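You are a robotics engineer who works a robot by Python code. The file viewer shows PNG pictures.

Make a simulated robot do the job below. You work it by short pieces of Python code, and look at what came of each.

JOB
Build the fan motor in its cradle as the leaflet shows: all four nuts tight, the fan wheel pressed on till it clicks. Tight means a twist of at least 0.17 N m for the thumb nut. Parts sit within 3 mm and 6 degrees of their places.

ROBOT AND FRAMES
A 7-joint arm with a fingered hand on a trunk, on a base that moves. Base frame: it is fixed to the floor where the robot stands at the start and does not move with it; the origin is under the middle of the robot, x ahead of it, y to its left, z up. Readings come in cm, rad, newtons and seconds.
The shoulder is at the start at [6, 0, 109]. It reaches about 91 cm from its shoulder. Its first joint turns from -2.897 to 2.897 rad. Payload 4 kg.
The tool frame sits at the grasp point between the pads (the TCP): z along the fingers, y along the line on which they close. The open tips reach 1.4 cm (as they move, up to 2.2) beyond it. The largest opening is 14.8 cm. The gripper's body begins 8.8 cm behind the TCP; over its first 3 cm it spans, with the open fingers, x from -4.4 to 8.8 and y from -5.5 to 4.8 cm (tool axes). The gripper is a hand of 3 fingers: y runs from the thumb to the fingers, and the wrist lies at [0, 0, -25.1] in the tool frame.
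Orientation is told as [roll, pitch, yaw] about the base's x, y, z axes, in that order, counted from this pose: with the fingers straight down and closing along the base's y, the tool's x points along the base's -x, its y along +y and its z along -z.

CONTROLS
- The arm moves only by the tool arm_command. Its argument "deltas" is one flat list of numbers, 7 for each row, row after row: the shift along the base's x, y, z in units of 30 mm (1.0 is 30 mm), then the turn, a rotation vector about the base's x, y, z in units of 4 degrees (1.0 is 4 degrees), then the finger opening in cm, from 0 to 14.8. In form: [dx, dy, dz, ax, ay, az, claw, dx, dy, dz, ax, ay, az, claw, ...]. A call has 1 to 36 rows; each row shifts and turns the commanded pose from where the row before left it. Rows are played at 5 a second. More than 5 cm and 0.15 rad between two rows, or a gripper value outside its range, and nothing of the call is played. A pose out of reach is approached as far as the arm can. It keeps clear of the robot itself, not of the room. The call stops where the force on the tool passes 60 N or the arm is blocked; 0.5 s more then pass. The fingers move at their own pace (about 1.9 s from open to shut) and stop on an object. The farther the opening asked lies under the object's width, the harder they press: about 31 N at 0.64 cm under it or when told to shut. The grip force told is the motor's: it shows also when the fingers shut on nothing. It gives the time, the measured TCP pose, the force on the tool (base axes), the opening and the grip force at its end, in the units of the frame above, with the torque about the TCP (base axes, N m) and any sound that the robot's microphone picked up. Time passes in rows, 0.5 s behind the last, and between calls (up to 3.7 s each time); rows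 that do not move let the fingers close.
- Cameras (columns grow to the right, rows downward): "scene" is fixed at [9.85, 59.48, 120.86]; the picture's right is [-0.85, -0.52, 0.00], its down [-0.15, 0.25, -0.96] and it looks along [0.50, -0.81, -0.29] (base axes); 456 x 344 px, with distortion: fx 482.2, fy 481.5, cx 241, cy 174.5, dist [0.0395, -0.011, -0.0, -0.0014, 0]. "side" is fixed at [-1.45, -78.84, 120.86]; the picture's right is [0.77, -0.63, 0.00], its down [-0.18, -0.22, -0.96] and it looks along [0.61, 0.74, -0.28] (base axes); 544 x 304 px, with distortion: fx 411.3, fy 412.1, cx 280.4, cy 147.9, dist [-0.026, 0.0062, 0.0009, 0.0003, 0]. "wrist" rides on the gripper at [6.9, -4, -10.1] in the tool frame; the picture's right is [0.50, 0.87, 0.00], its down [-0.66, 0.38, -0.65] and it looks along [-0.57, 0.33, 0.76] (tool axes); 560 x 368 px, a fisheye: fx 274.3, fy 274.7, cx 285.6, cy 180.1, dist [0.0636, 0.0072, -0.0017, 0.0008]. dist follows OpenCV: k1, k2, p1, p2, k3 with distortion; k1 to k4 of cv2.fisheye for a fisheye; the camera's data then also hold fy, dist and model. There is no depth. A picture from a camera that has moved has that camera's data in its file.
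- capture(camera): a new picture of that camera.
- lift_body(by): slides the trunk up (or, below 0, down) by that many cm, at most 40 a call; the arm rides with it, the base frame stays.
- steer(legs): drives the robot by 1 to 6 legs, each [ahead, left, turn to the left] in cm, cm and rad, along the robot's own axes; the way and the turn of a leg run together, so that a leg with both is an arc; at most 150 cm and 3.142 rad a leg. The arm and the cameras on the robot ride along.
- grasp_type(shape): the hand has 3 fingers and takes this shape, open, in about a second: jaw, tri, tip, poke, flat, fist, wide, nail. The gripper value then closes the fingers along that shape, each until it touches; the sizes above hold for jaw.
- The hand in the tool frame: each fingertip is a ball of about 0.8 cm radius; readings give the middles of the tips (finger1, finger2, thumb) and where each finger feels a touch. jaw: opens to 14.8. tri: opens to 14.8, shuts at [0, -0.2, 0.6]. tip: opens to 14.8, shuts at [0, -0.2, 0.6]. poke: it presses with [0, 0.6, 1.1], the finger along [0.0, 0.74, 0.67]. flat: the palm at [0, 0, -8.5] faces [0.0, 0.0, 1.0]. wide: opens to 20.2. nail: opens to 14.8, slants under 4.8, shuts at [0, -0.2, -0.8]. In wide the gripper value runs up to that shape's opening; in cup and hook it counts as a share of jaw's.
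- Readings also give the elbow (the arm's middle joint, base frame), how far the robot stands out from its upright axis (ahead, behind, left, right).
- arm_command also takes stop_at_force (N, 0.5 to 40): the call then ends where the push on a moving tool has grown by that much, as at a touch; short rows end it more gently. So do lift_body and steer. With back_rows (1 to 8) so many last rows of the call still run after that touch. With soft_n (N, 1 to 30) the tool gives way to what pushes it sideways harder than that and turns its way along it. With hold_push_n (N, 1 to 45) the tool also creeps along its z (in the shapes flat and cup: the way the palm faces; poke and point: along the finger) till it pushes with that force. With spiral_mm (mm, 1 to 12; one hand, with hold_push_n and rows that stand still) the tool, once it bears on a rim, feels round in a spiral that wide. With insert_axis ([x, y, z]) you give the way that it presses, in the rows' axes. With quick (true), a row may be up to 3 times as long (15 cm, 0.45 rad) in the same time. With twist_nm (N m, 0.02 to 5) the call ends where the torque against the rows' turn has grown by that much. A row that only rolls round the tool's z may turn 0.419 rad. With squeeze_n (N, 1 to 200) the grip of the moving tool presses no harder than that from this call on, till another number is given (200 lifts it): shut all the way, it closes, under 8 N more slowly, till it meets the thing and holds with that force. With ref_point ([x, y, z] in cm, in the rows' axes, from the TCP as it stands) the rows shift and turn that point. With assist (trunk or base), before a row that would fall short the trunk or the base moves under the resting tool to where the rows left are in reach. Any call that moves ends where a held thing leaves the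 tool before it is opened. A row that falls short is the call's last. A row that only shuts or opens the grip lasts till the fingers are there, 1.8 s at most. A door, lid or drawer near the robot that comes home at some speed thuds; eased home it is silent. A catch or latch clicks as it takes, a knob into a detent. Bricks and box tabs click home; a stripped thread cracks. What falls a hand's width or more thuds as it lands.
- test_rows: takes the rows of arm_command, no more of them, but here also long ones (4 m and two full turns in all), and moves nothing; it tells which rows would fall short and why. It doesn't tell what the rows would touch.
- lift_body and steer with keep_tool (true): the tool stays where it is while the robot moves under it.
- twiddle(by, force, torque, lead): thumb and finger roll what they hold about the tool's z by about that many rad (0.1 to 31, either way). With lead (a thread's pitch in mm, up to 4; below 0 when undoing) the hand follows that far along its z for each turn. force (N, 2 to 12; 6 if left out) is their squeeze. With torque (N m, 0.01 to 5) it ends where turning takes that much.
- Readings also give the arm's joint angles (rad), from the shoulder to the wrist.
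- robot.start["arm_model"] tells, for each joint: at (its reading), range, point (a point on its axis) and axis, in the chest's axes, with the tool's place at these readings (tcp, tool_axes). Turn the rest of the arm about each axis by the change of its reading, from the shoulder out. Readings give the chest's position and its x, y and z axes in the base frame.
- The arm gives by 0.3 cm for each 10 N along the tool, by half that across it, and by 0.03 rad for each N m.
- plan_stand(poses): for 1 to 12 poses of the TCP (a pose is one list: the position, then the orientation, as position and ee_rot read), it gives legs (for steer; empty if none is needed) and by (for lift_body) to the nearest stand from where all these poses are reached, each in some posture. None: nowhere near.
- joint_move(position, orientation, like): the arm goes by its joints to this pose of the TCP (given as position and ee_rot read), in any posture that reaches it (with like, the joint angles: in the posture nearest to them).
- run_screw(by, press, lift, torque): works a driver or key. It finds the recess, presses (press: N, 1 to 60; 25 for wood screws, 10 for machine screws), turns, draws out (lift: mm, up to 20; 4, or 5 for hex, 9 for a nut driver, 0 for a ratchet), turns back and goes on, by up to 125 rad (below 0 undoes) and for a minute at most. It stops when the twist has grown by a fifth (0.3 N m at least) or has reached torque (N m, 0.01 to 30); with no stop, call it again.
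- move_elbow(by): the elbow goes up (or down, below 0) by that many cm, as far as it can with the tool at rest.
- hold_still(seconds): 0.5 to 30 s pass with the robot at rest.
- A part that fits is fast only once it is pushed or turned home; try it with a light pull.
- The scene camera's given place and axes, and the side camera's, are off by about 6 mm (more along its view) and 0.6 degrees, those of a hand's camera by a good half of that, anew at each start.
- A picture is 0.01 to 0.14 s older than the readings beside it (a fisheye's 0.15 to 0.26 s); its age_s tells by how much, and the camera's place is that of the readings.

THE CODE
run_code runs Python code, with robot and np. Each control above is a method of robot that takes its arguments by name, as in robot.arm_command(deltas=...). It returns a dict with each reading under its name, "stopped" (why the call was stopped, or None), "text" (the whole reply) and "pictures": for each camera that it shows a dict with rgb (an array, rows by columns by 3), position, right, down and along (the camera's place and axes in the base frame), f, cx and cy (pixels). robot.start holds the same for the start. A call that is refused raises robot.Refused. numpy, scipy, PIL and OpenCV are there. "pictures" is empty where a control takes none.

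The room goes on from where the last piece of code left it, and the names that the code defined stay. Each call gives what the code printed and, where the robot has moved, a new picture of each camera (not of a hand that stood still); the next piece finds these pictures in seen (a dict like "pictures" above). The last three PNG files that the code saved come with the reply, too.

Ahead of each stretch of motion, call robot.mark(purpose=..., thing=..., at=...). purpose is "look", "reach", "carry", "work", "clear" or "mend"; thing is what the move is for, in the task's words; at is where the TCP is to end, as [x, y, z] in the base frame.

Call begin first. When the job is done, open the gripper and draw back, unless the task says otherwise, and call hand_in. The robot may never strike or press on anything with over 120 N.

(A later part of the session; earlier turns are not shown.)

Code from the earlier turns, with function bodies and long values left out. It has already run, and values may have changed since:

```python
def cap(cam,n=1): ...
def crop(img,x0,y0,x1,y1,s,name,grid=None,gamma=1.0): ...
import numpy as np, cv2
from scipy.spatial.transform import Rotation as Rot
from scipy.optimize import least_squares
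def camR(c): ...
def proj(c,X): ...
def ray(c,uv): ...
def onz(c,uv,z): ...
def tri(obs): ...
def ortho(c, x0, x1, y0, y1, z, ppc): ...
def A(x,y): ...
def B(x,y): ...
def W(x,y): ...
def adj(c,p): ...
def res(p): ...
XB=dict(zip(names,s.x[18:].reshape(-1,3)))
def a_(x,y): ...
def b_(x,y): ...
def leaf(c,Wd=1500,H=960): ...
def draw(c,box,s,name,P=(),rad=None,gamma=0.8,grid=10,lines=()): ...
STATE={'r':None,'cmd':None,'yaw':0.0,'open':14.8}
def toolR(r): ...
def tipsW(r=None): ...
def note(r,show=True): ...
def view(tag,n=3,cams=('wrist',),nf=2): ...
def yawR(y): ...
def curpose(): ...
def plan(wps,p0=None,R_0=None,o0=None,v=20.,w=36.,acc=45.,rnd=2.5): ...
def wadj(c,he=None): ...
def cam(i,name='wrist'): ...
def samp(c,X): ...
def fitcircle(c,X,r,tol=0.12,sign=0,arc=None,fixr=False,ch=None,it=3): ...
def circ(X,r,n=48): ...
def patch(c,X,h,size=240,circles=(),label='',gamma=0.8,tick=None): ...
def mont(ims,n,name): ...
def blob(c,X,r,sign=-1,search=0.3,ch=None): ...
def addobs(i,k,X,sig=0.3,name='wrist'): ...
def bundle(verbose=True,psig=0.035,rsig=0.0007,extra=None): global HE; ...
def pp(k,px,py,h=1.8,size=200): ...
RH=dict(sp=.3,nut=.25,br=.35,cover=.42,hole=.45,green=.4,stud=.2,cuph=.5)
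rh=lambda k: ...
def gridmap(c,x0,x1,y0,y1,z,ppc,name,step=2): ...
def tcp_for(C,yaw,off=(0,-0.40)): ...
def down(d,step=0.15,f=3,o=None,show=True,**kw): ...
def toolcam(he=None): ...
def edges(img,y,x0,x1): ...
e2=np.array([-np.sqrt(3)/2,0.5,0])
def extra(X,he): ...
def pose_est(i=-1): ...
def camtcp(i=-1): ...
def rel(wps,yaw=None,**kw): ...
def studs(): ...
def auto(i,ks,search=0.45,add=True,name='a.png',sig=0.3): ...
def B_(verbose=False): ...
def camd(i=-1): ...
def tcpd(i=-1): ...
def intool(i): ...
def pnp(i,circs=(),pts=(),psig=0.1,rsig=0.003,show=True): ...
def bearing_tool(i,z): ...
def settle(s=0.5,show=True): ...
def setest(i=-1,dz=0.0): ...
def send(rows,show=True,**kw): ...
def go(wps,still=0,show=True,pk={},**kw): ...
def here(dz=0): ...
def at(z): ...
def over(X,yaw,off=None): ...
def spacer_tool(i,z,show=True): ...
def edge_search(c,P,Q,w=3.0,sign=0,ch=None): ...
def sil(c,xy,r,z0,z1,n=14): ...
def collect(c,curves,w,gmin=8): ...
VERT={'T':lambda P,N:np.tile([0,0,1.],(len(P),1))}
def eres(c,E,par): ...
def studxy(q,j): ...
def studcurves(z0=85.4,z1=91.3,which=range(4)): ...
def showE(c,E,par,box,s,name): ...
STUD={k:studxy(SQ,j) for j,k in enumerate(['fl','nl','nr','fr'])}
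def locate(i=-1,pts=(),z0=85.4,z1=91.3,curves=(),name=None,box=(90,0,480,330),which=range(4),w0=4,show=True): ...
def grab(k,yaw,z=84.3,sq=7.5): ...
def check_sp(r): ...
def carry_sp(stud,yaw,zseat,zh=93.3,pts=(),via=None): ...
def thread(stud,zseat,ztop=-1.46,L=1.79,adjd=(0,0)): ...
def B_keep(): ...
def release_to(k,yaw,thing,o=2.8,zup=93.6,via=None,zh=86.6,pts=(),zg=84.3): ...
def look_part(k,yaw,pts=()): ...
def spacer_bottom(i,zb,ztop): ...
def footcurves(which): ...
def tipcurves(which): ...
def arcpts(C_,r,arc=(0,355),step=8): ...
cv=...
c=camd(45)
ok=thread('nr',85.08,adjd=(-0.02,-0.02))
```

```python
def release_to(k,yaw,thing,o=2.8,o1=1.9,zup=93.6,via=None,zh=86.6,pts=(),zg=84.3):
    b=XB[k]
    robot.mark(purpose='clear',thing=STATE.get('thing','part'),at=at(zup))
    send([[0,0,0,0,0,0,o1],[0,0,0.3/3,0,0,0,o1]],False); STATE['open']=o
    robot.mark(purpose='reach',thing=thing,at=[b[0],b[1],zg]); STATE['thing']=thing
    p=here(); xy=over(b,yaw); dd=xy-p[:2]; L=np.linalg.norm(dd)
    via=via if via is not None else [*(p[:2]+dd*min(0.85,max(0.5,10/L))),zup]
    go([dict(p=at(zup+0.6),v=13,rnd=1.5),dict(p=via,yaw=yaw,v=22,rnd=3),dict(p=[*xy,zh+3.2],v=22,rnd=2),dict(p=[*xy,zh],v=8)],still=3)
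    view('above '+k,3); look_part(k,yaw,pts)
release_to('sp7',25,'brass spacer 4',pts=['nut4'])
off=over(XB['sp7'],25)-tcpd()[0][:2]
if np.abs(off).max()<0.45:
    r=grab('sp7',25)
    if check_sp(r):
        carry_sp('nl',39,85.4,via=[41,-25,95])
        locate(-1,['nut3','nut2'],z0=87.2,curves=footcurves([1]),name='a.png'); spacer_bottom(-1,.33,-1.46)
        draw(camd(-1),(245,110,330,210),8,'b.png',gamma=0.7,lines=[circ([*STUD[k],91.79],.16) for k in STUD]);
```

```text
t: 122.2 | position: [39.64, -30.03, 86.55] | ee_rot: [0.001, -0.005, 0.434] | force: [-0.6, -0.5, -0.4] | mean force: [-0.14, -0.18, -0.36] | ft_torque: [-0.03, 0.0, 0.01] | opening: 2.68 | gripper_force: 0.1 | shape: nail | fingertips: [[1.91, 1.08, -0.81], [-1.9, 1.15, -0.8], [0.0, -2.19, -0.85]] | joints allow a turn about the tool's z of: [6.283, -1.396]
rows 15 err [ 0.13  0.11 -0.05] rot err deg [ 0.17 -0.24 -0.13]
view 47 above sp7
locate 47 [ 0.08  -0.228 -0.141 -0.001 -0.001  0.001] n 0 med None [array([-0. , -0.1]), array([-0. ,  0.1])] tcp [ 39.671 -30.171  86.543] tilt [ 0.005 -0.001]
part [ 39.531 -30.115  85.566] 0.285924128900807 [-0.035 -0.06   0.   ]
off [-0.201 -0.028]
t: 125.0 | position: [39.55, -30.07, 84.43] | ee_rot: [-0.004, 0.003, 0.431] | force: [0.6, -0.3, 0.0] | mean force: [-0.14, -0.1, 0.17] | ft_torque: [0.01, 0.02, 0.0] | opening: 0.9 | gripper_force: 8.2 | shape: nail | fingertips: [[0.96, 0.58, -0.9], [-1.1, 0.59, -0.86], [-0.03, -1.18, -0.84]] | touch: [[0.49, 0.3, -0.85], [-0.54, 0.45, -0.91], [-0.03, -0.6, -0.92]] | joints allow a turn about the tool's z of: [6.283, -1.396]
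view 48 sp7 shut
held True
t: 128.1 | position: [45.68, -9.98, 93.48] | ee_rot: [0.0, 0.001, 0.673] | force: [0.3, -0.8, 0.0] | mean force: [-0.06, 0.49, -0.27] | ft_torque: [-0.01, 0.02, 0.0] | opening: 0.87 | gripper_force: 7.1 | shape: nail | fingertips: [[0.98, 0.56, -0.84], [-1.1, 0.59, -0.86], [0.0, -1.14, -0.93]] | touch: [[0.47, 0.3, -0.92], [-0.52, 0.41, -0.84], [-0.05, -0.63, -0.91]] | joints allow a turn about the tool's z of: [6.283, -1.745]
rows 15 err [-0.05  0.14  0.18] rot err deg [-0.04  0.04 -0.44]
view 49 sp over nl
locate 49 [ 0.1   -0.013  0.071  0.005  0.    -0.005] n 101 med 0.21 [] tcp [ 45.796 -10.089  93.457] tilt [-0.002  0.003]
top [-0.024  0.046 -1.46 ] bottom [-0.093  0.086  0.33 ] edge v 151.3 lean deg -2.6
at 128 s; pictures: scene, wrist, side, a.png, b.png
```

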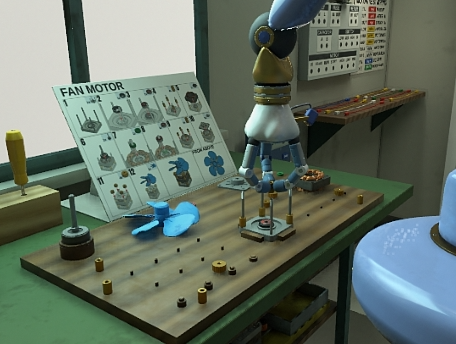

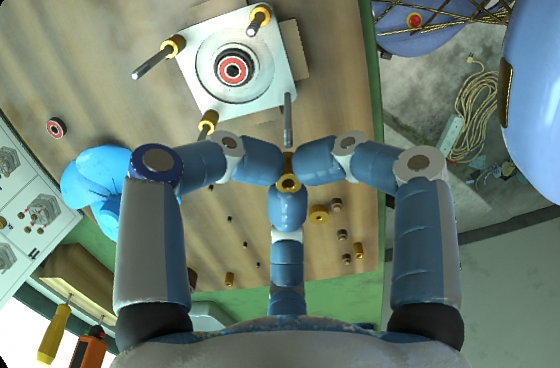

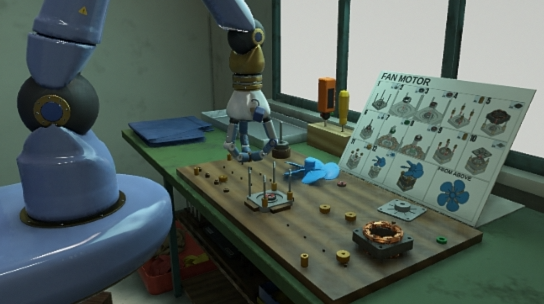

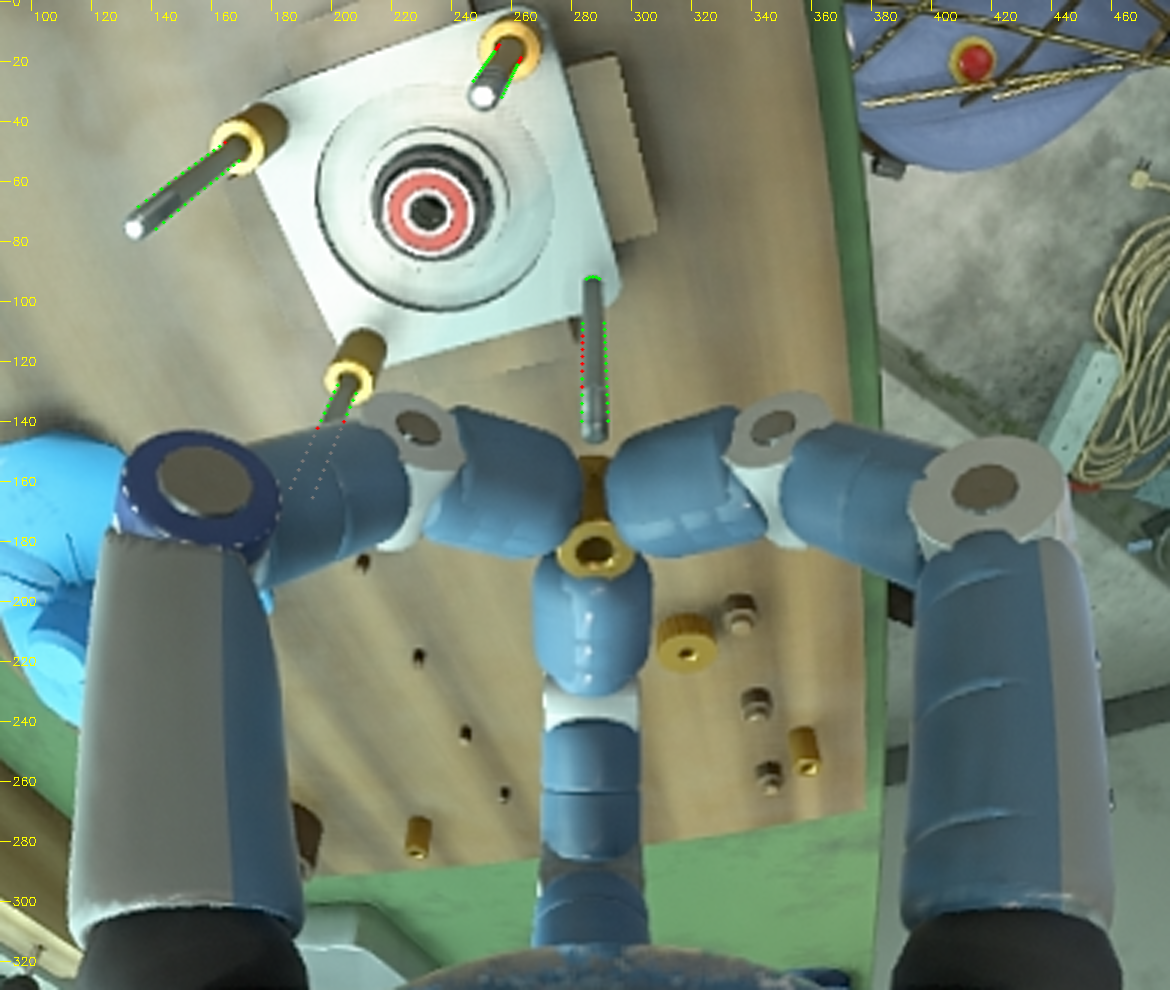

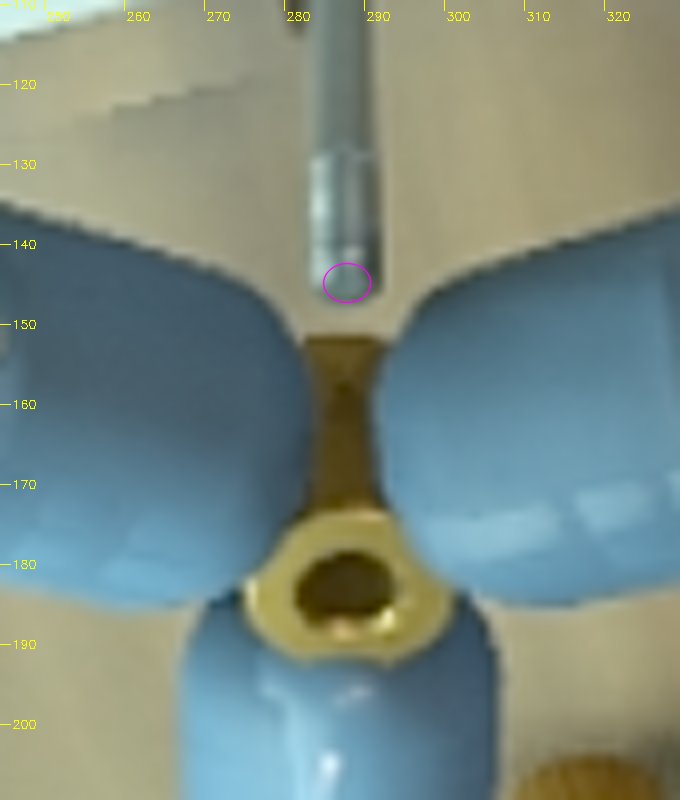

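```python
ok=thread('nl',85.08,adjd=(-0.02,-0.05)); print(ok)
ims=[]
for i,n in [(0,'side'),(0,'scene')]:
    c=cam(i,n); u=proj(c,[51.9,-40.7,86]); h=38 if n=='side' else 30; ims.append(draw(c,(u[0]-h,u[1]-h*.75,u[0]+h,u[1]+h*.7),700/(2*h),None,gamma=0.7,grid=5))
mont(ims,2,'a.png')
mont([gridmap(camd(i),45.5,58.5,-47,-34,86.8,45,None,1) for i in (25,36,41,1)],2,'b.png')
```

```text
corr [-0.033 -0.042]
t: 133.1 | position: [45.65, -10.17, 85.43] | ee_rot: [0.0, 0.001, 0.673] | force: [0.4, -0.2, 1.3] | ft_torque: [0.01, 0.0, -0.01] | opening: 0.94 | gripper_force: 7.3 | shape: nail | fingertips: [[0.96, 0.6, -0.9], [-1.1, 0.59, -0.86], [0.0, -1.14, -0.93]] | touch: [[0.44, 0.3, -0.81], [-0.46, 0.4, -0.72], [0.01, -0.61, -0.89]] | joints allow a turn about the tool's z of: [6.283, -1.745] | stopped in row 22: the force on the tool changed by as much as was asked; the commanded pose now lies on the row's line, as far along as the tool got
expected seat tcp z 85.41
view 50 sp nl seated
True
at 133 s; pictures: scene, wrist, side, a.png, b.png
```

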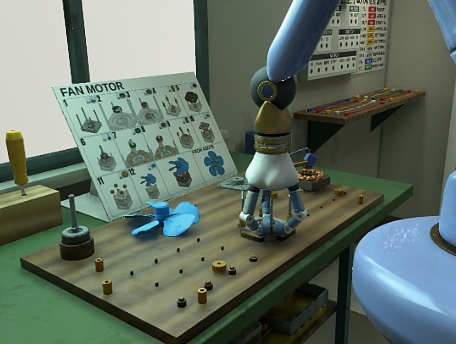

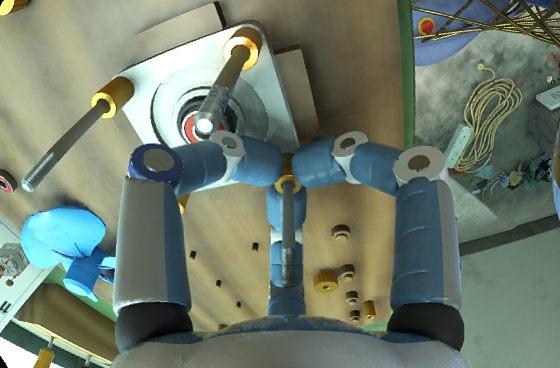

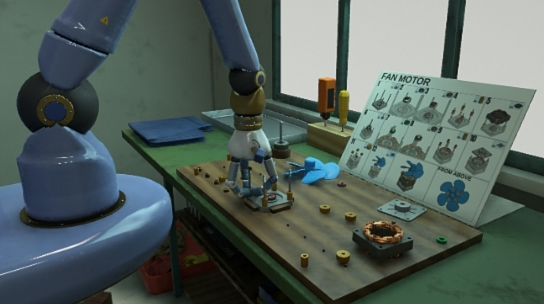

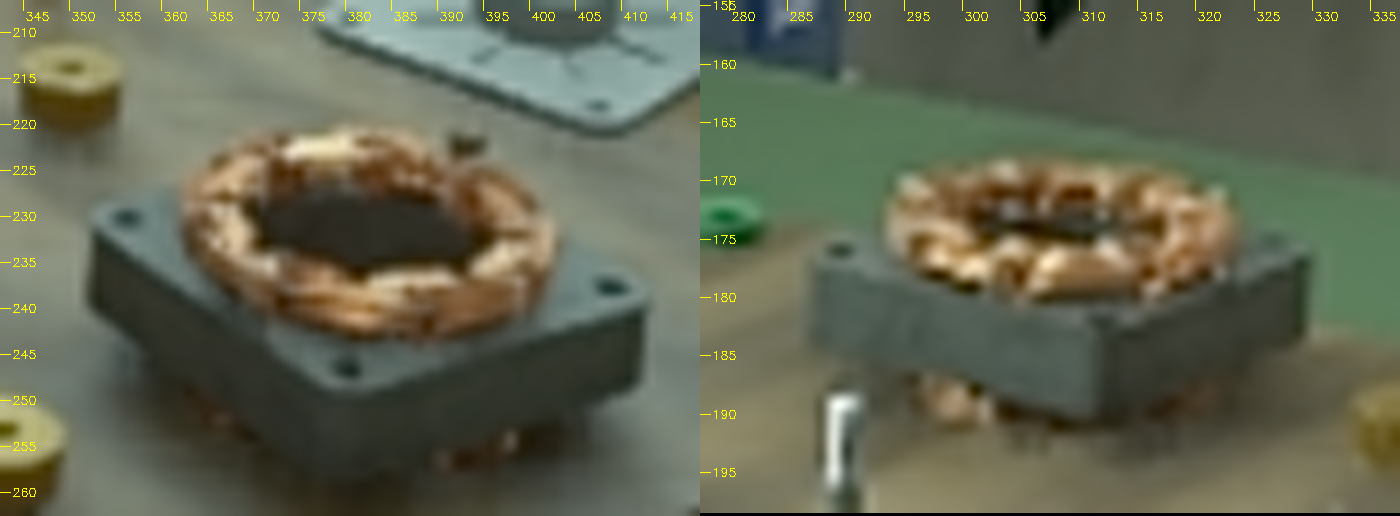

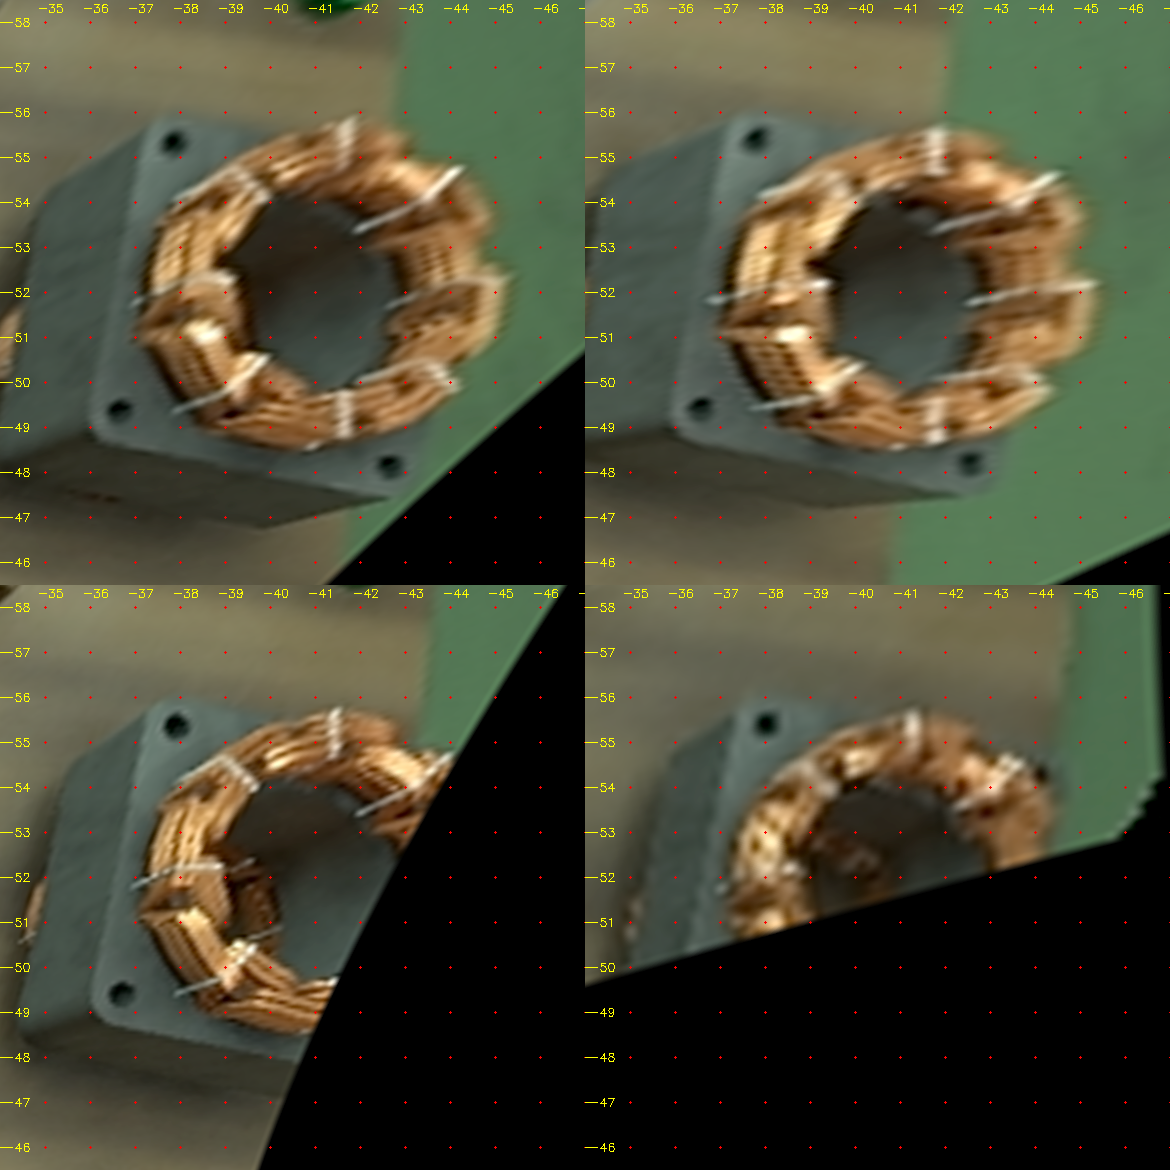

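```python
def gp(i,X,x0=45.5,x1=58.5,y1=-34,ppc=45,z=86.8): return proj(camd(i),[x1-X[1]/ppc,y1-X[0]/ppc,z])
obs={'a':[(25,(173,143)),(36,(756-585,140)),(41,(177,727-585)),(1,(766-585,724-585))],'b':[(25,(120,410)),(36,(701-585,408)),(41,(122,994-585))],'c':[(25,(390,466)),(36,(970-585,463))]}
sdv={'b':(355.6,230.2),'c':(379.7,246.5)}
H={}
for k,l in obs.items():
    o=[(camd(i),gp(i,X)) for i,X in l]+([(cam(0,'side'),np.array(sdv[k]))] if k in sdv else [])
    H[k],e=tri(o); print(k,H[k],e)
SC=(H['a']+H['c'])/2; d=H['a']-H['b']; sa=np.degrees(np.arctan2(d[1],d[0])); print(SC,sa)
robot.mark(purpose='clear',thing='brass spacer 4',at=at(94))
send([[0,0,0,0,0,0,1.9],[0,0,0.3/3,0,0,0,1.9]],False); STATE['open']=2.8
robot.mark(purpose='reach',thing='stator',at=[SC[0],SC[1],87])
xy=over(SC,sa,(-0.09,0.55))
r=go([dict(p=at(95),v=13,rnd=2),dict(p=[49.5,-28,95],v=22,rnd=4),dict(p=[*xy,94],yaw=sa,v=22)])
r=note(robot.grasp_type(shape='jaw')); STATE['open']=14.8; settle()
v=view('above stator',4,('wrist','scene','side'),2)
gridmap(cam(-1),46,58,-47,-35,86.5,80,'a.png',1);
```

```text
a [ 55.563 -38.263  86.519] [array([-0.1, -0. ]), array([ 0. , -0.1]), array([-0. ,  0.1]), array([ 0., -0.])]
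b [ 49.499 -36.991  86.533] [array([ 0.1, -0.3]), array([ 0. , -0.2]), array([ 0. , -0.2]), array([ 0.2, -0.3])]
c [ 48.265 -43.128  86.511] [array([ 0.1, -0.1]), array([-0.1, -0.1]), array([ 0.1, -0.1])]
[ 51.914 -40.695  86.515] -11.849305863381652
t: 138.5 | position: [51.73, -41.11, 93.92] | ee_rot: [0.005, 0.002, -0.204] | force: [0.6, 0.4, 0.5] | ft_torque: [-0.01, 0.01, -0.02] | opening: 2.69 | gripper_force: 0.0 | shape: nail | fingertips: [[1.94, 1.12, -0.69], [-1.95, 1.06, -0.82], [0.03, -2.2, -0.84]] | joints allow a turn about the tool's z of: [5.76, -1.571]
rows 18 err [ 0.02  0.11 -0.08] rot err deg [0.3  0.05 0.16]
t: 139.4 | position: [51.75, -41.1, 93.92] | ee_rot: [0.005, 0.0, -0.204] | force: [-0.1, 0.3, 0.4] | ft_torque: [-0.04, 0.01, 0.01] | opening: 14.44 | gripper_force: 0.2 | shape: jaw | fingertips: [[6.98, 4.03, 0.6], [-7.05, 3.92, 0.61], [0.0, -8.13, 0.6]]
t: 139.9 | position: [51.75, -41.1, 93.92] | ee_rot: [0.005, 0.0, -0.202] | force: [0.3, 0.0, -0.3] | mean force: [0.18, 0.2, -0.23] | ft_torque: [0.0, 0.03, 0.01] | opening: 14.75 | gripper_force: 0.1 | shape: jaw | fingertips: [[7.02, 4.1, 0.6], [-7.12, 4.08, 0.6], [-0.06, -8.18, 0.53]]
view 51 above stator
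at 140 s; pictures: scene, wrist, side, a.png
```

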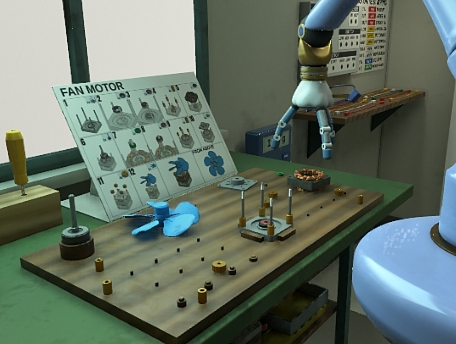

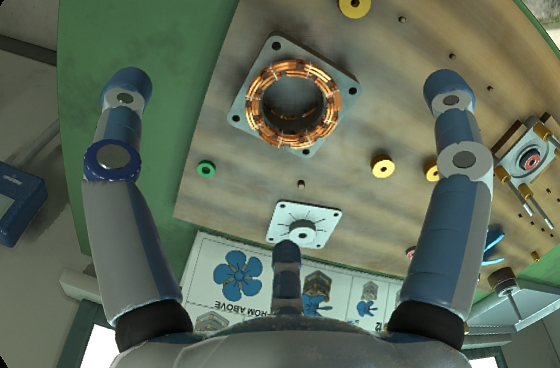

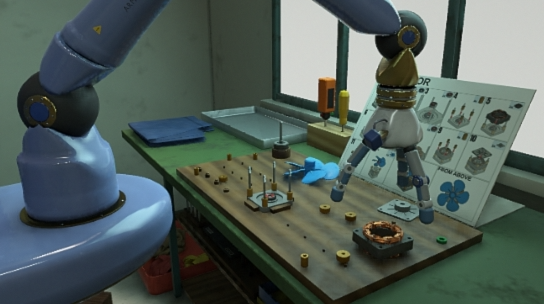

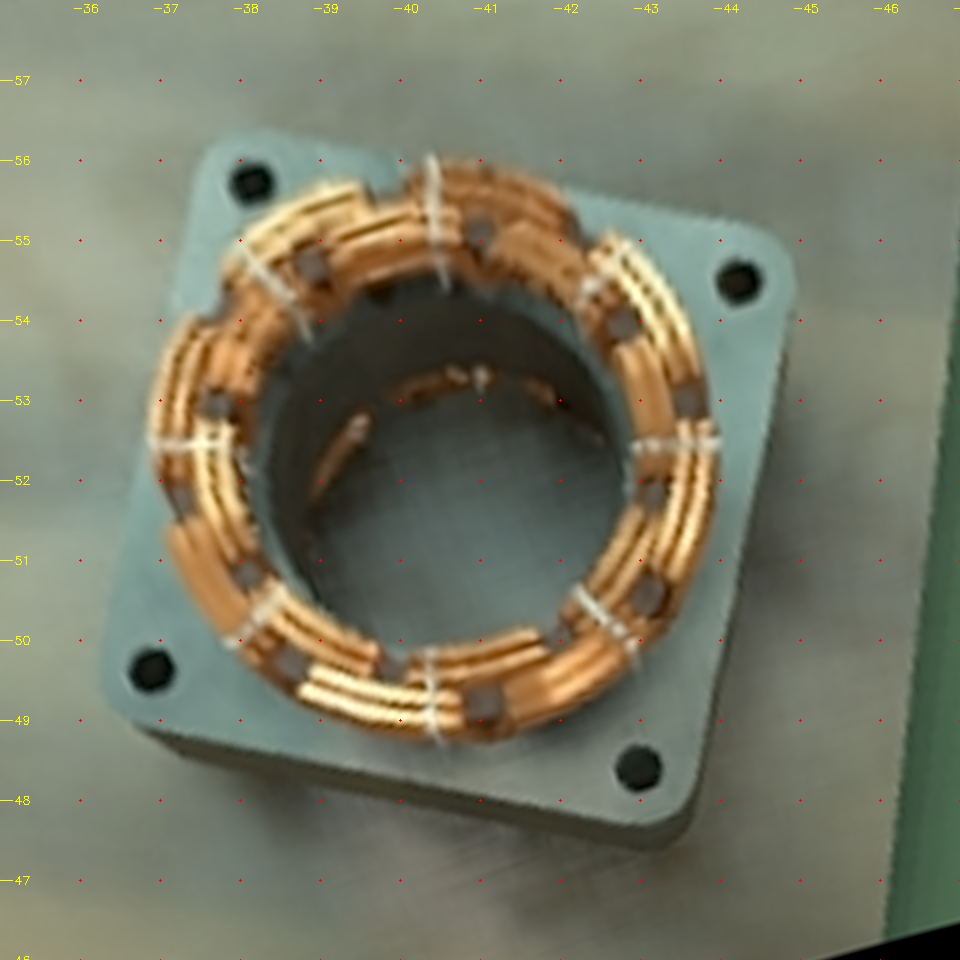

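```python
RH['nut']=0.26
locate(51,['nut3','nut4','green','cover'],which=())
c=camd(51)
ZS=86.52
Hs=[]
for X0 in [(55.6,-38.2),(49.55,-36.95),(48.3,-43.05),(54.4,-44.3)]:
    X=blob(c,[*X0,ZS],.3,-1,.3); X,rr,e=fitcircle(c,X,.3,.08,1); Hs.append(X); print(X,rr,e)
Hs=np.array(Hs); SC=Hs.mean(0); d=Hs-SC; print(SC,np.degrees(np.arctan2(d[:,1],d[:,0]))%90,np.linalg.norm(d,axis=1))
sa=np.mean(np.degrees(np.arctan2(d[:,1],d[:,0]))%90)-45
def rsq(C_,a,h,z,rc=0.7):
    P=[]
    for k in range(4):
        for t in np.linspace(0,90,7):
            q=np.radians(90*k+t); m=np.radians(90*k+45); P.append([np.sign(np.cos(m))*(h-rc)+rc*np.cos(q),np.sign(np.sin(m))*(h-rc)+rc*np.sin(q),0])
    P.append(P[0]); P=np.array(P); P=np.concatenate([np.linspace(P[i],P[i+1],4,endpoint=False) for i in range(len(P)-1)]+[P[-1:]])
    return P@yawR(a).as_matrix().T+[C_[0],C_[1],z]
L=[rsq(SC,sa,3.8,ZS),rsq(SC,sa,3.8,84.8),circ([*SC[:2],87.5],3.35),circ([*SC[:2],ZS],2.1)]
a=draw(c,(220,20,370,170),5,None,lines=L)
cs=cam(0,'side');u=proj(cs,[51.9,-40.7,86]); b=draw(cs,(u[0]-38,u[1]-30,u[0]+38,u[1]+28),9,None,gamma=0.7,lines=L)
mont([a,b],2,'a.png')
for k in ('cover','green'): print(k,XB[k])
mont([gridmap(c,62.5,72.5,-39,-29,84.1,70,None,1),gridmap(c,60,64,-48,-44,84.3,170,None,1)],2,'b.png')
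```

```text
locate 51 [-0.167 -0.126  0.047 -0.001 -0.    -0.001] n 0 med None [array([ 0.2, -0.1]), array([0. , 5.3]), array([-0.1, -0. ]), array([-0.1,  0.1])] tcp [ 51.689 -41.22   94.007] tilt [0.001 0.002]
[ 55.551 -38.293  86.52 ] 0.2800594088273009 0.018879415144777367
[ 49.452 -37.043  86.52 ] 0.28668012626342654 0.011083147705180846
[ 48.23  -43.136  86.52 ] 0.29489252489288065 0.005081722789015586
[ 54.316 -44.392  86.52 ] 0.2840598772443104 0.012664855231983352
[ 51.887 -40.716  86.52 ] [33.476 33.544 33.483 33.45 ] [4.393 4.407 4.385 4.406]
cover [ 67.364 -34.032  85.398]
green [ 62.096 -46.141  84.326]
at 140 s; pictures: a.png, b.png
```

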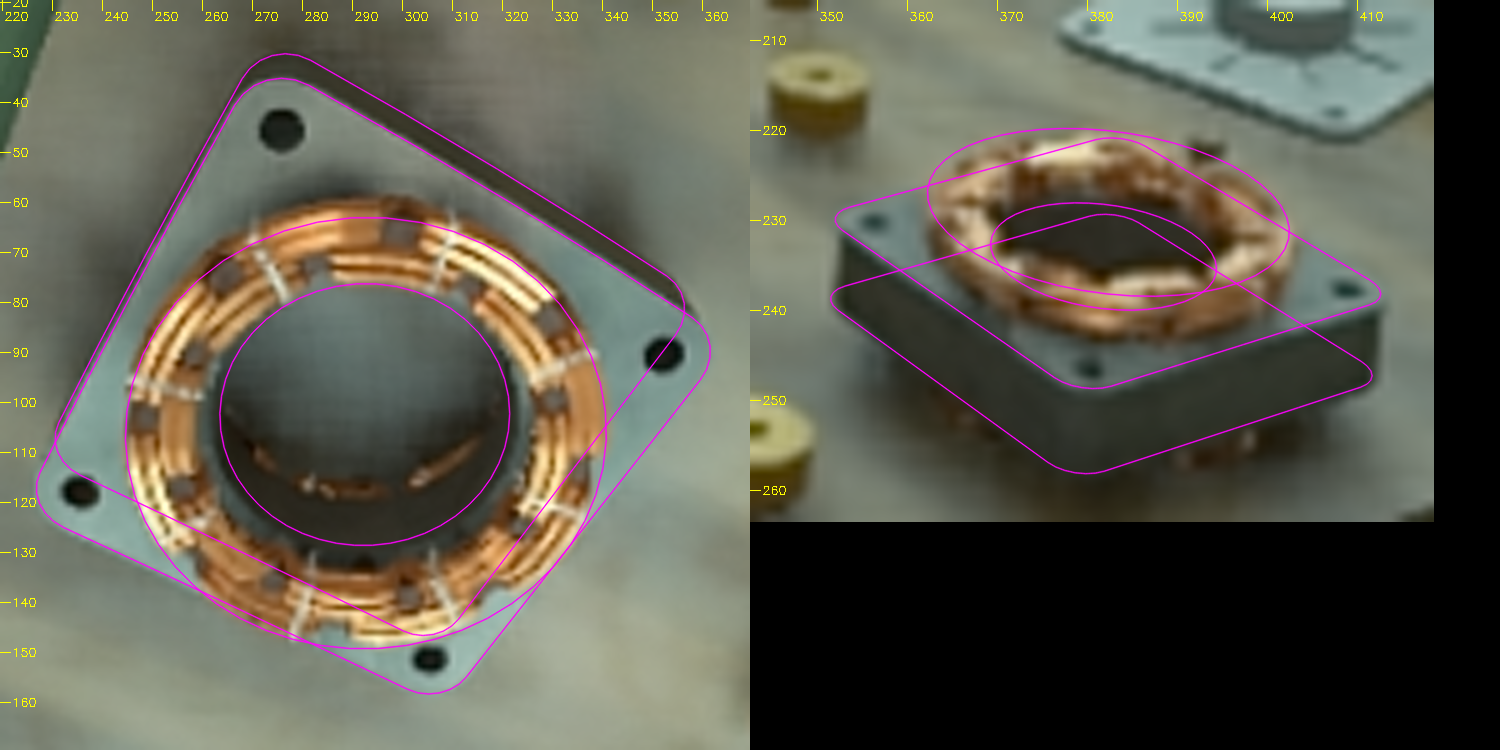

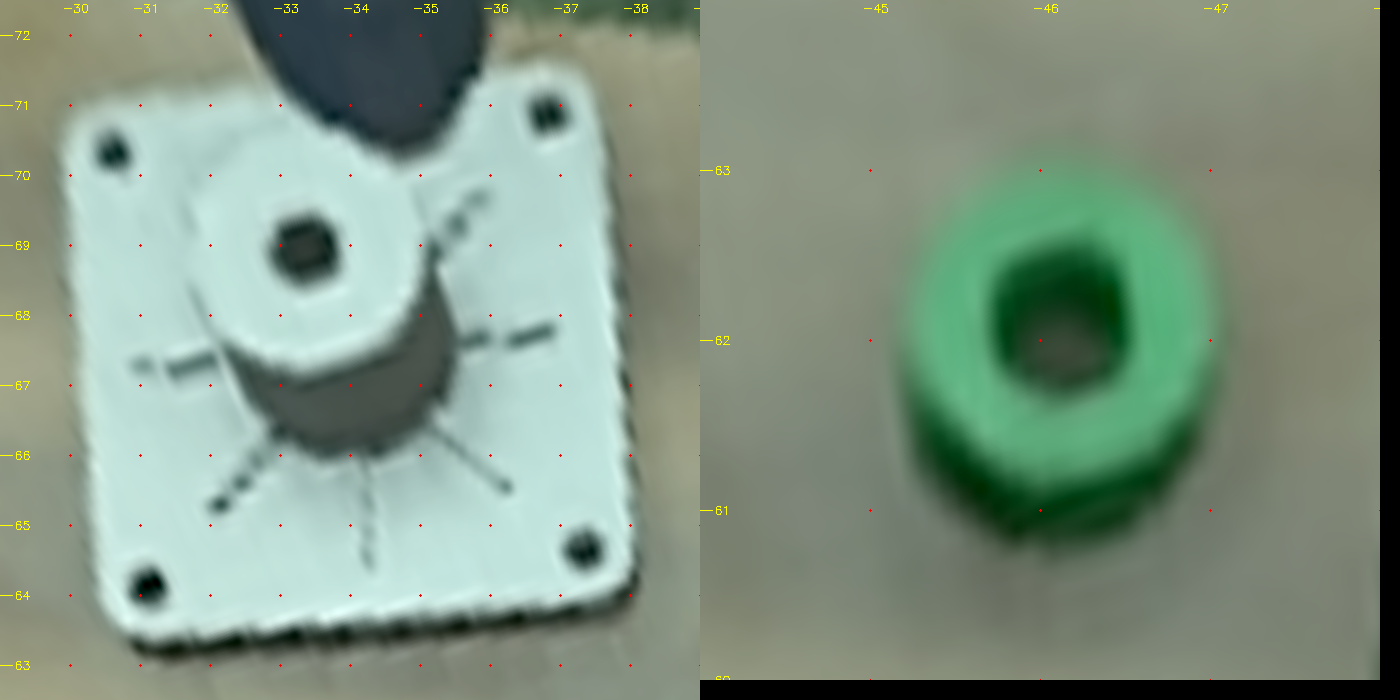

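```python
setest(51); SOFF=(-0.09,0.55)
xy=over(SC,sa,SOFF)
r=go([dict(p=[*xy,89.6],yaw=sa,o=11.2,v=6)],still=2)
print(tipsW())
v=view('stator pre',2)
draw(cam(-1),(60,0,510,330),2.8,'a.png',tipsW(),0.8,grid=20);
```

```text
t: 141.8 | position: [51.83, -41.09, 89.73] | ee_rot: [-0.007, 0.002, -0.207] | force: [0.6, 0.9, -0.3] | mean force: [-0.01, -0.08, -0.01] | ft_torque: [0.03, 0.02, 0.01] | opening: 11.24 | gripper_force: 0.0 | shape: jaw | fingertips: [[5.38, 3.06, 0.64], [-5.31, 3.04, 0.56], [0.0, -6.44, 0.62]] | joints allow a turn about the tool's z of: [5.76, -1.571]
rows 7 err [0.14 0.15 0.13] rot err deg [-0.37  0.19 -0.35]
[[ 47.192 -36.994  89.079]
 [ 57.649 -39.21   89.138]
 [ 50.504 -47.396  89.155]]
view 52 stator pre
at 142 s; pictures: scene, wrist, side, a.png
```

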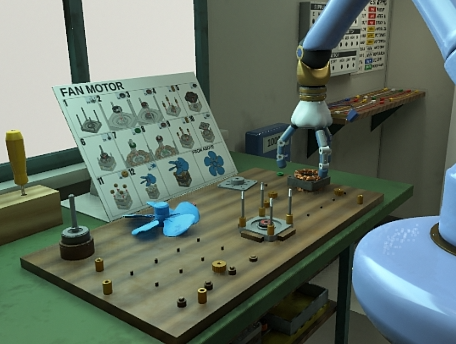

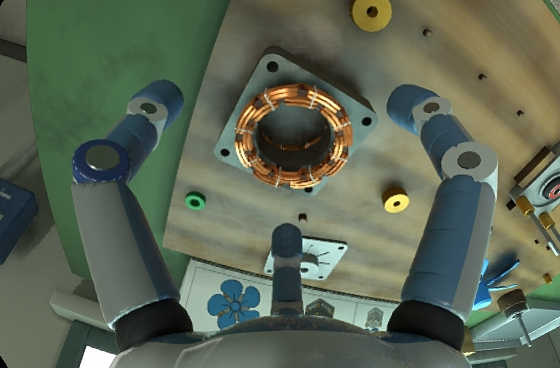

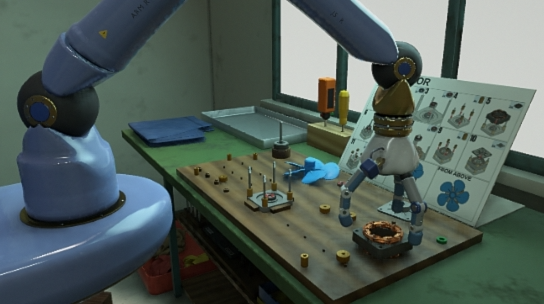

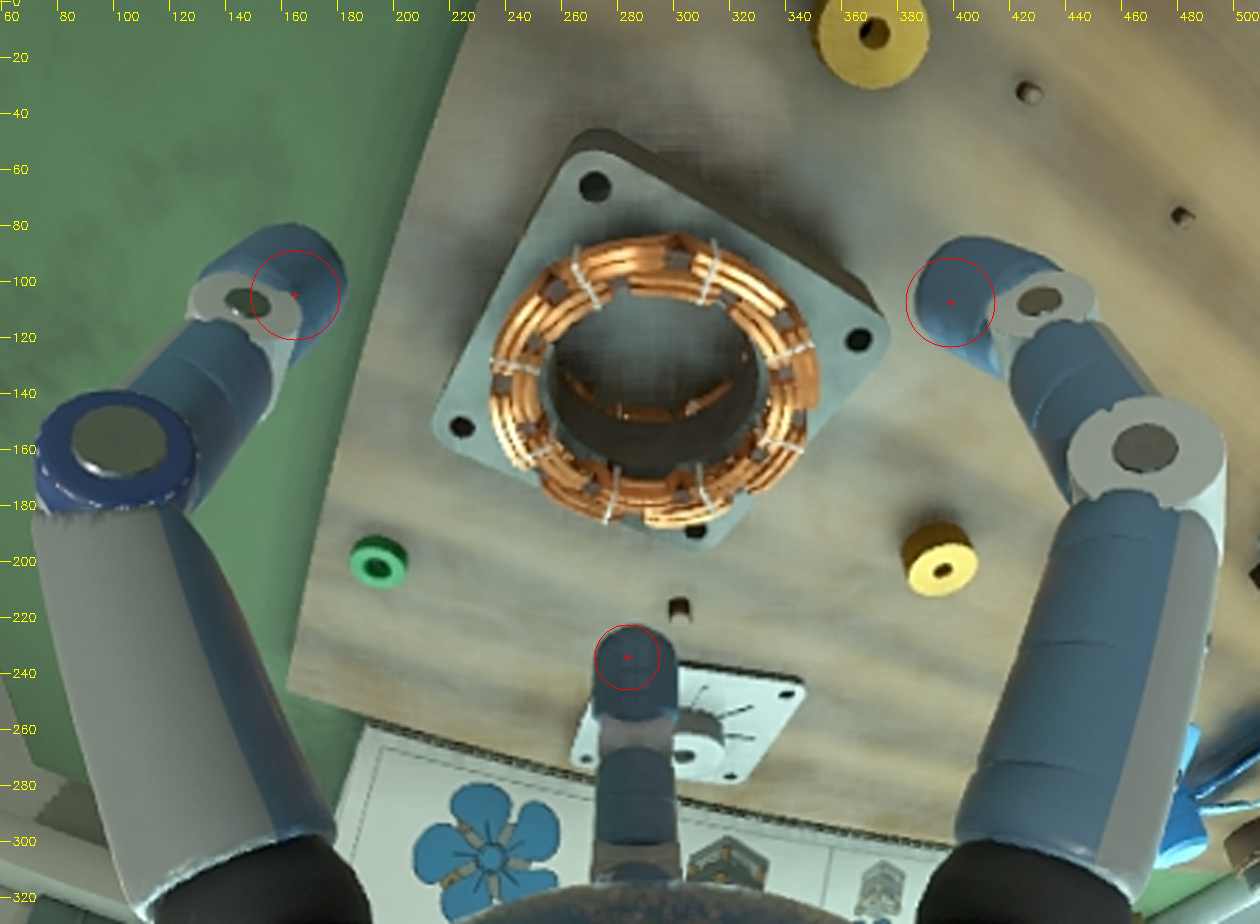

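```python
RH['sth']=0.29
for j in range(4): XB['sth%d'%j]=Hs[j]
locate(52,['sth1','sth2','sth3','nut3','green'],which=())
setest(52); xy=over(SC,sa,SOFF)
r=go([dict(p=[*xy,88.3],yaw=sa,v=6),dict(p=[*xy,86.2],v=5)],still=1)
r=send([[0,0,0,0,0,0,0]]*3,squeeze_n=7.5)
r=send([[0,0,0,0,0,0,0]]*3,squeeze_n=25)
v=view('stator shut',3)
draw(cam(-1),(100,30,470,300),3.4,'a.png',tipsW(),0.8,grid=20,lines=[circ(h,.3) for h in Hs]);
```

```text
locate 52 [-0.009 -0.14   0.041 -0.001  0.     0.001] n 0 med None [array([0. , 0.1]), array([-0.1,  0. ]), array([ 0.1, -0. ]), array([ 0.1, -0.1]), array([-0.1,  0. ])] tcp [ 51.64  -41.147  89.61 ] tilt [-0.003 -0.007]
t: 143.1 | position: [51.66, -41.18, 86.21] | ee_rot: [0.005, 0.002, -0.196] | force: [-0.4, 0.5, 0.1] | ft_torque: [-0.02, 0.02, 0.04] | opening: 11.29 | gripper_force: 0.1 | shape: jaw | fingertips: [[5.49, 3.22, 0.62], [-5.52, 3.21, 0.63], [0.03, -6.32, 0.66]] | joints allow a turn about the tool's z of: [5.76, -1.571]
rows 5 err [-0.03  0.06  0.01] rot err deg [0.3  0.06 0.28]
t: 146.2 | position: [51.81, -41.23, 86.03] | ee_rot: [0.005, 0.002, -0.196] | force: [-0.7, -1.1, 0.0] | mean force: [0.04, -0.35, -0.07] | ft_torque: [-0.03, -0.03, 0.0] | opening: 7.16 | gripper_force: 7.9 | shape: jaw | fingertips: [[4.46, 2.34, 0.64], [-4.33, 2.32, 0.63], [-0.05, -3.62, 0.63]] | touch: [[3.77, 2.44, 0.59], [-3.81, 2.38, 0.65], [0.04, -3.26, 0.58]] | joints allow a turn about the tool's z of: [5.76, -1.571]
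t: 147.8 | position: [51.82, -41.23, 86.02] | ee_rot: [0.006, 0.002, -0.195] | force: [-1.2, -0.6, -1.3] | mean force: [-0.12, -1.13, -0.15] | ft_torque: [-0.01, 0.0, 0.02] | opening: 6.52 | gripper_force: 25.0 | shape: jaw | fingertips: [[4.32, 2.22, 0.68], [-4.21, 2.12, 0.59], [-0.03, -2.88, 0.36]] | touch: [[3.9, 2.22, 0.52], [-3.72, 2.14, 0.63], [0.06, -2.38, 0.38]] | joints allow a turn about the tool's z of: [5.76, -1.571]
view 53 stator shut
at 148 s; pictures: scene, wrist, side, a.png
```

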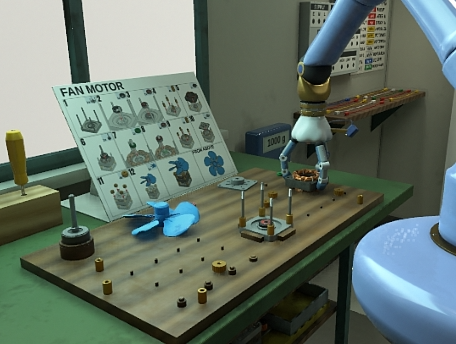

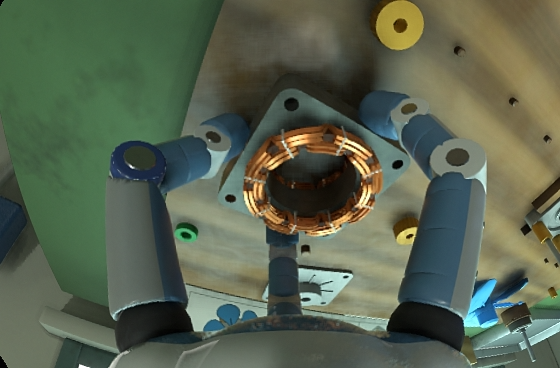

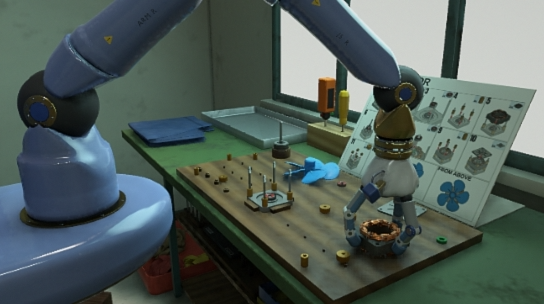

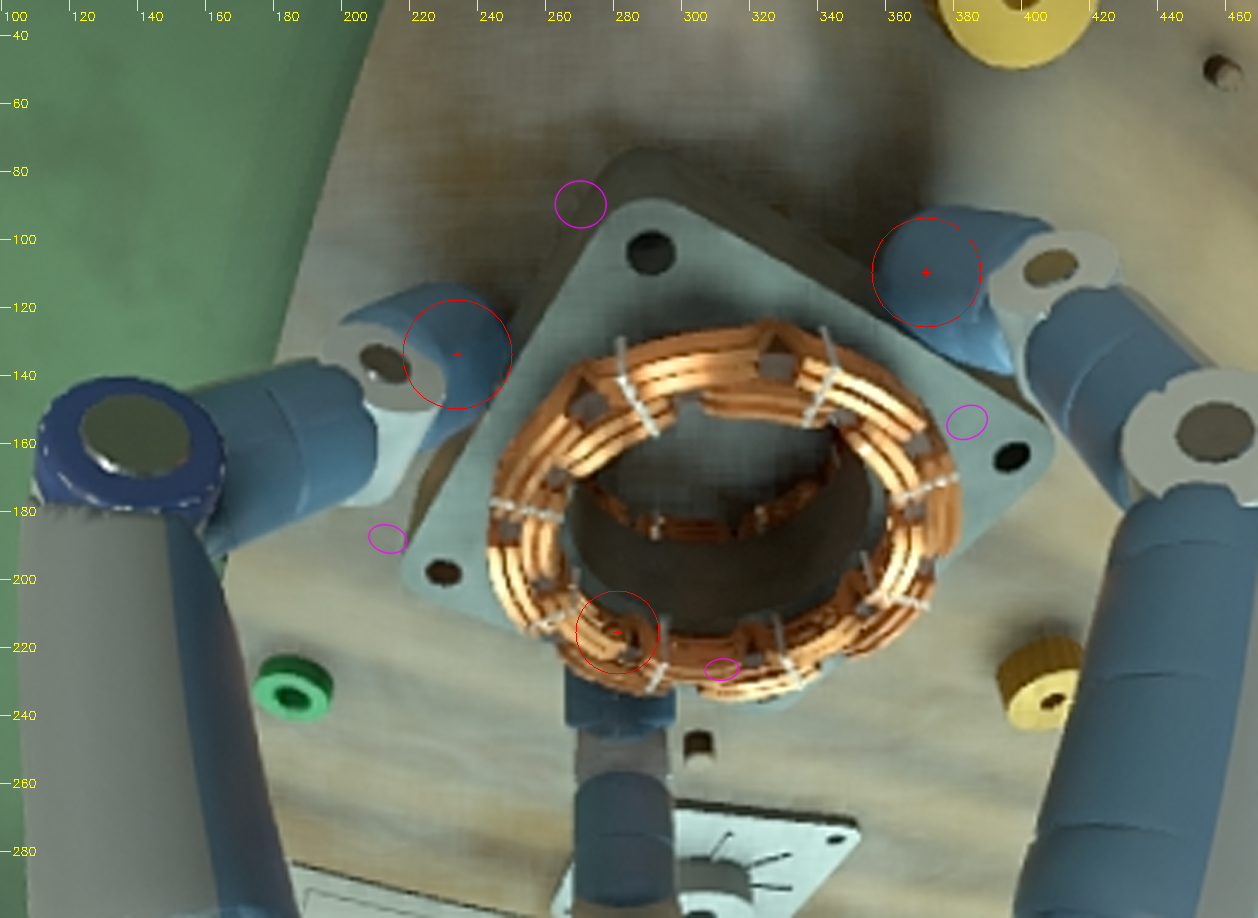

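```python
def stator_tool(i,init,z0=None,holes=(0,1,2),R_=4.398,rh_=0.295,show=True,zprior=0.15,half=None):
    """pose (x,y,z,rx,ry,rz) of the hole plane in the tool frame; holes at 45+90k from the part's x"""
    t=intool(i); q=np.array(init,float)
    def H(q,j): return q[:3]+Rot.from_rotvec(q[3:6]).as_matrix()@np.array([R_*np.cos(np.radians(-45+90*j)),R_*np.sin(np.radians(-45+90*j)),0])
    cv=[]
    for j in holes:
        def fn(c,q,j=j):
            P,N=arcpts([0,0,0],q[6],(0,340),20); M=Rot.from_rotvec(q[3:6]).as_matrix(); return H(q,j)+P@M.T,N@M.T
        cv.append((fn,1,dict(sig=0.4,blueok=True,gmin=5)))
    ob=[proj(t,blob(t,H(q,j),rh_,-1,0.45)) for j in holes]
    pri=lambda q:np.r_[(q[2]-init[2])/zprior,(q[3:5]-init[3:5])/0.05]
    s=least_squares(lambda q:np.r_[np.concatenate([(proj(t,H(q,j))-u)/.2 for j,u in zip(holes,ob)]),pri(q)],q); q=np.r_[s.x,rh_]
    for w in (2,1.5):
        E=collect(t,[(f,q,sg,o) for f,sg,o in cv],w)
        s=least_squares(lambda q:np.r_[eres(t,E,q),pri(q)],q,loss='cauchy',x_scale='jac'); q=s.x
    if show: print('stator',i,np.round(q[:3],3),'deg',np.round(np.degrees(q[3:6]),2),'r',round(q[6],3),'med',np.round(np.median(np.abs(eres(t,E,q))),2))
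    return q,[H(q,j) for j in range(4)]
settle(1.0)
v=view('stator shut2',3)
for i in (53,54): q,Hh=stator_tool(i,np.array([-0.1,1.5,-0.45,0,0,0]),holes=(0,1,3))
draw(intool(54),(170,50,430,260),4.4,'a.png',lines=[circ(h,.3) for h in Hh],grid=20);
```

```text
t: 148.8 | position: [51.57, -41.32, 86.15] | ee_rot: [0.005, 0.001, -0.196] | force: [-0.7, 0.0, -2.7] | mean force: [-0.23, -0.49, -2.0] | ft_torque: [-0.02, 0.0, 0.03] | opening: 6.51 | gripper_force: 24.8 | shape: jaw | fingertips: [[4.32, 2.22, 0.68], [-4.21, 2.12, 0.59], [-0.03, -2.88, 0.36]] | touch: [[3.94, 2.18, 0.57], [-3.77, 2.09, 0.62], [-0.06, -2.37, 0.42]]
view 54 stator shut2
stator 53 [-0.079  1.468 -0.482] deg [1.74 0.03 0.46] r 0.297 med 0.22
stator 54 [-0.047  1.511 -0.474] deg [2.27 0.   0.17] r 0.296 med 0.18
at 149 s; pictures: scene, wrist, side, a.png
```

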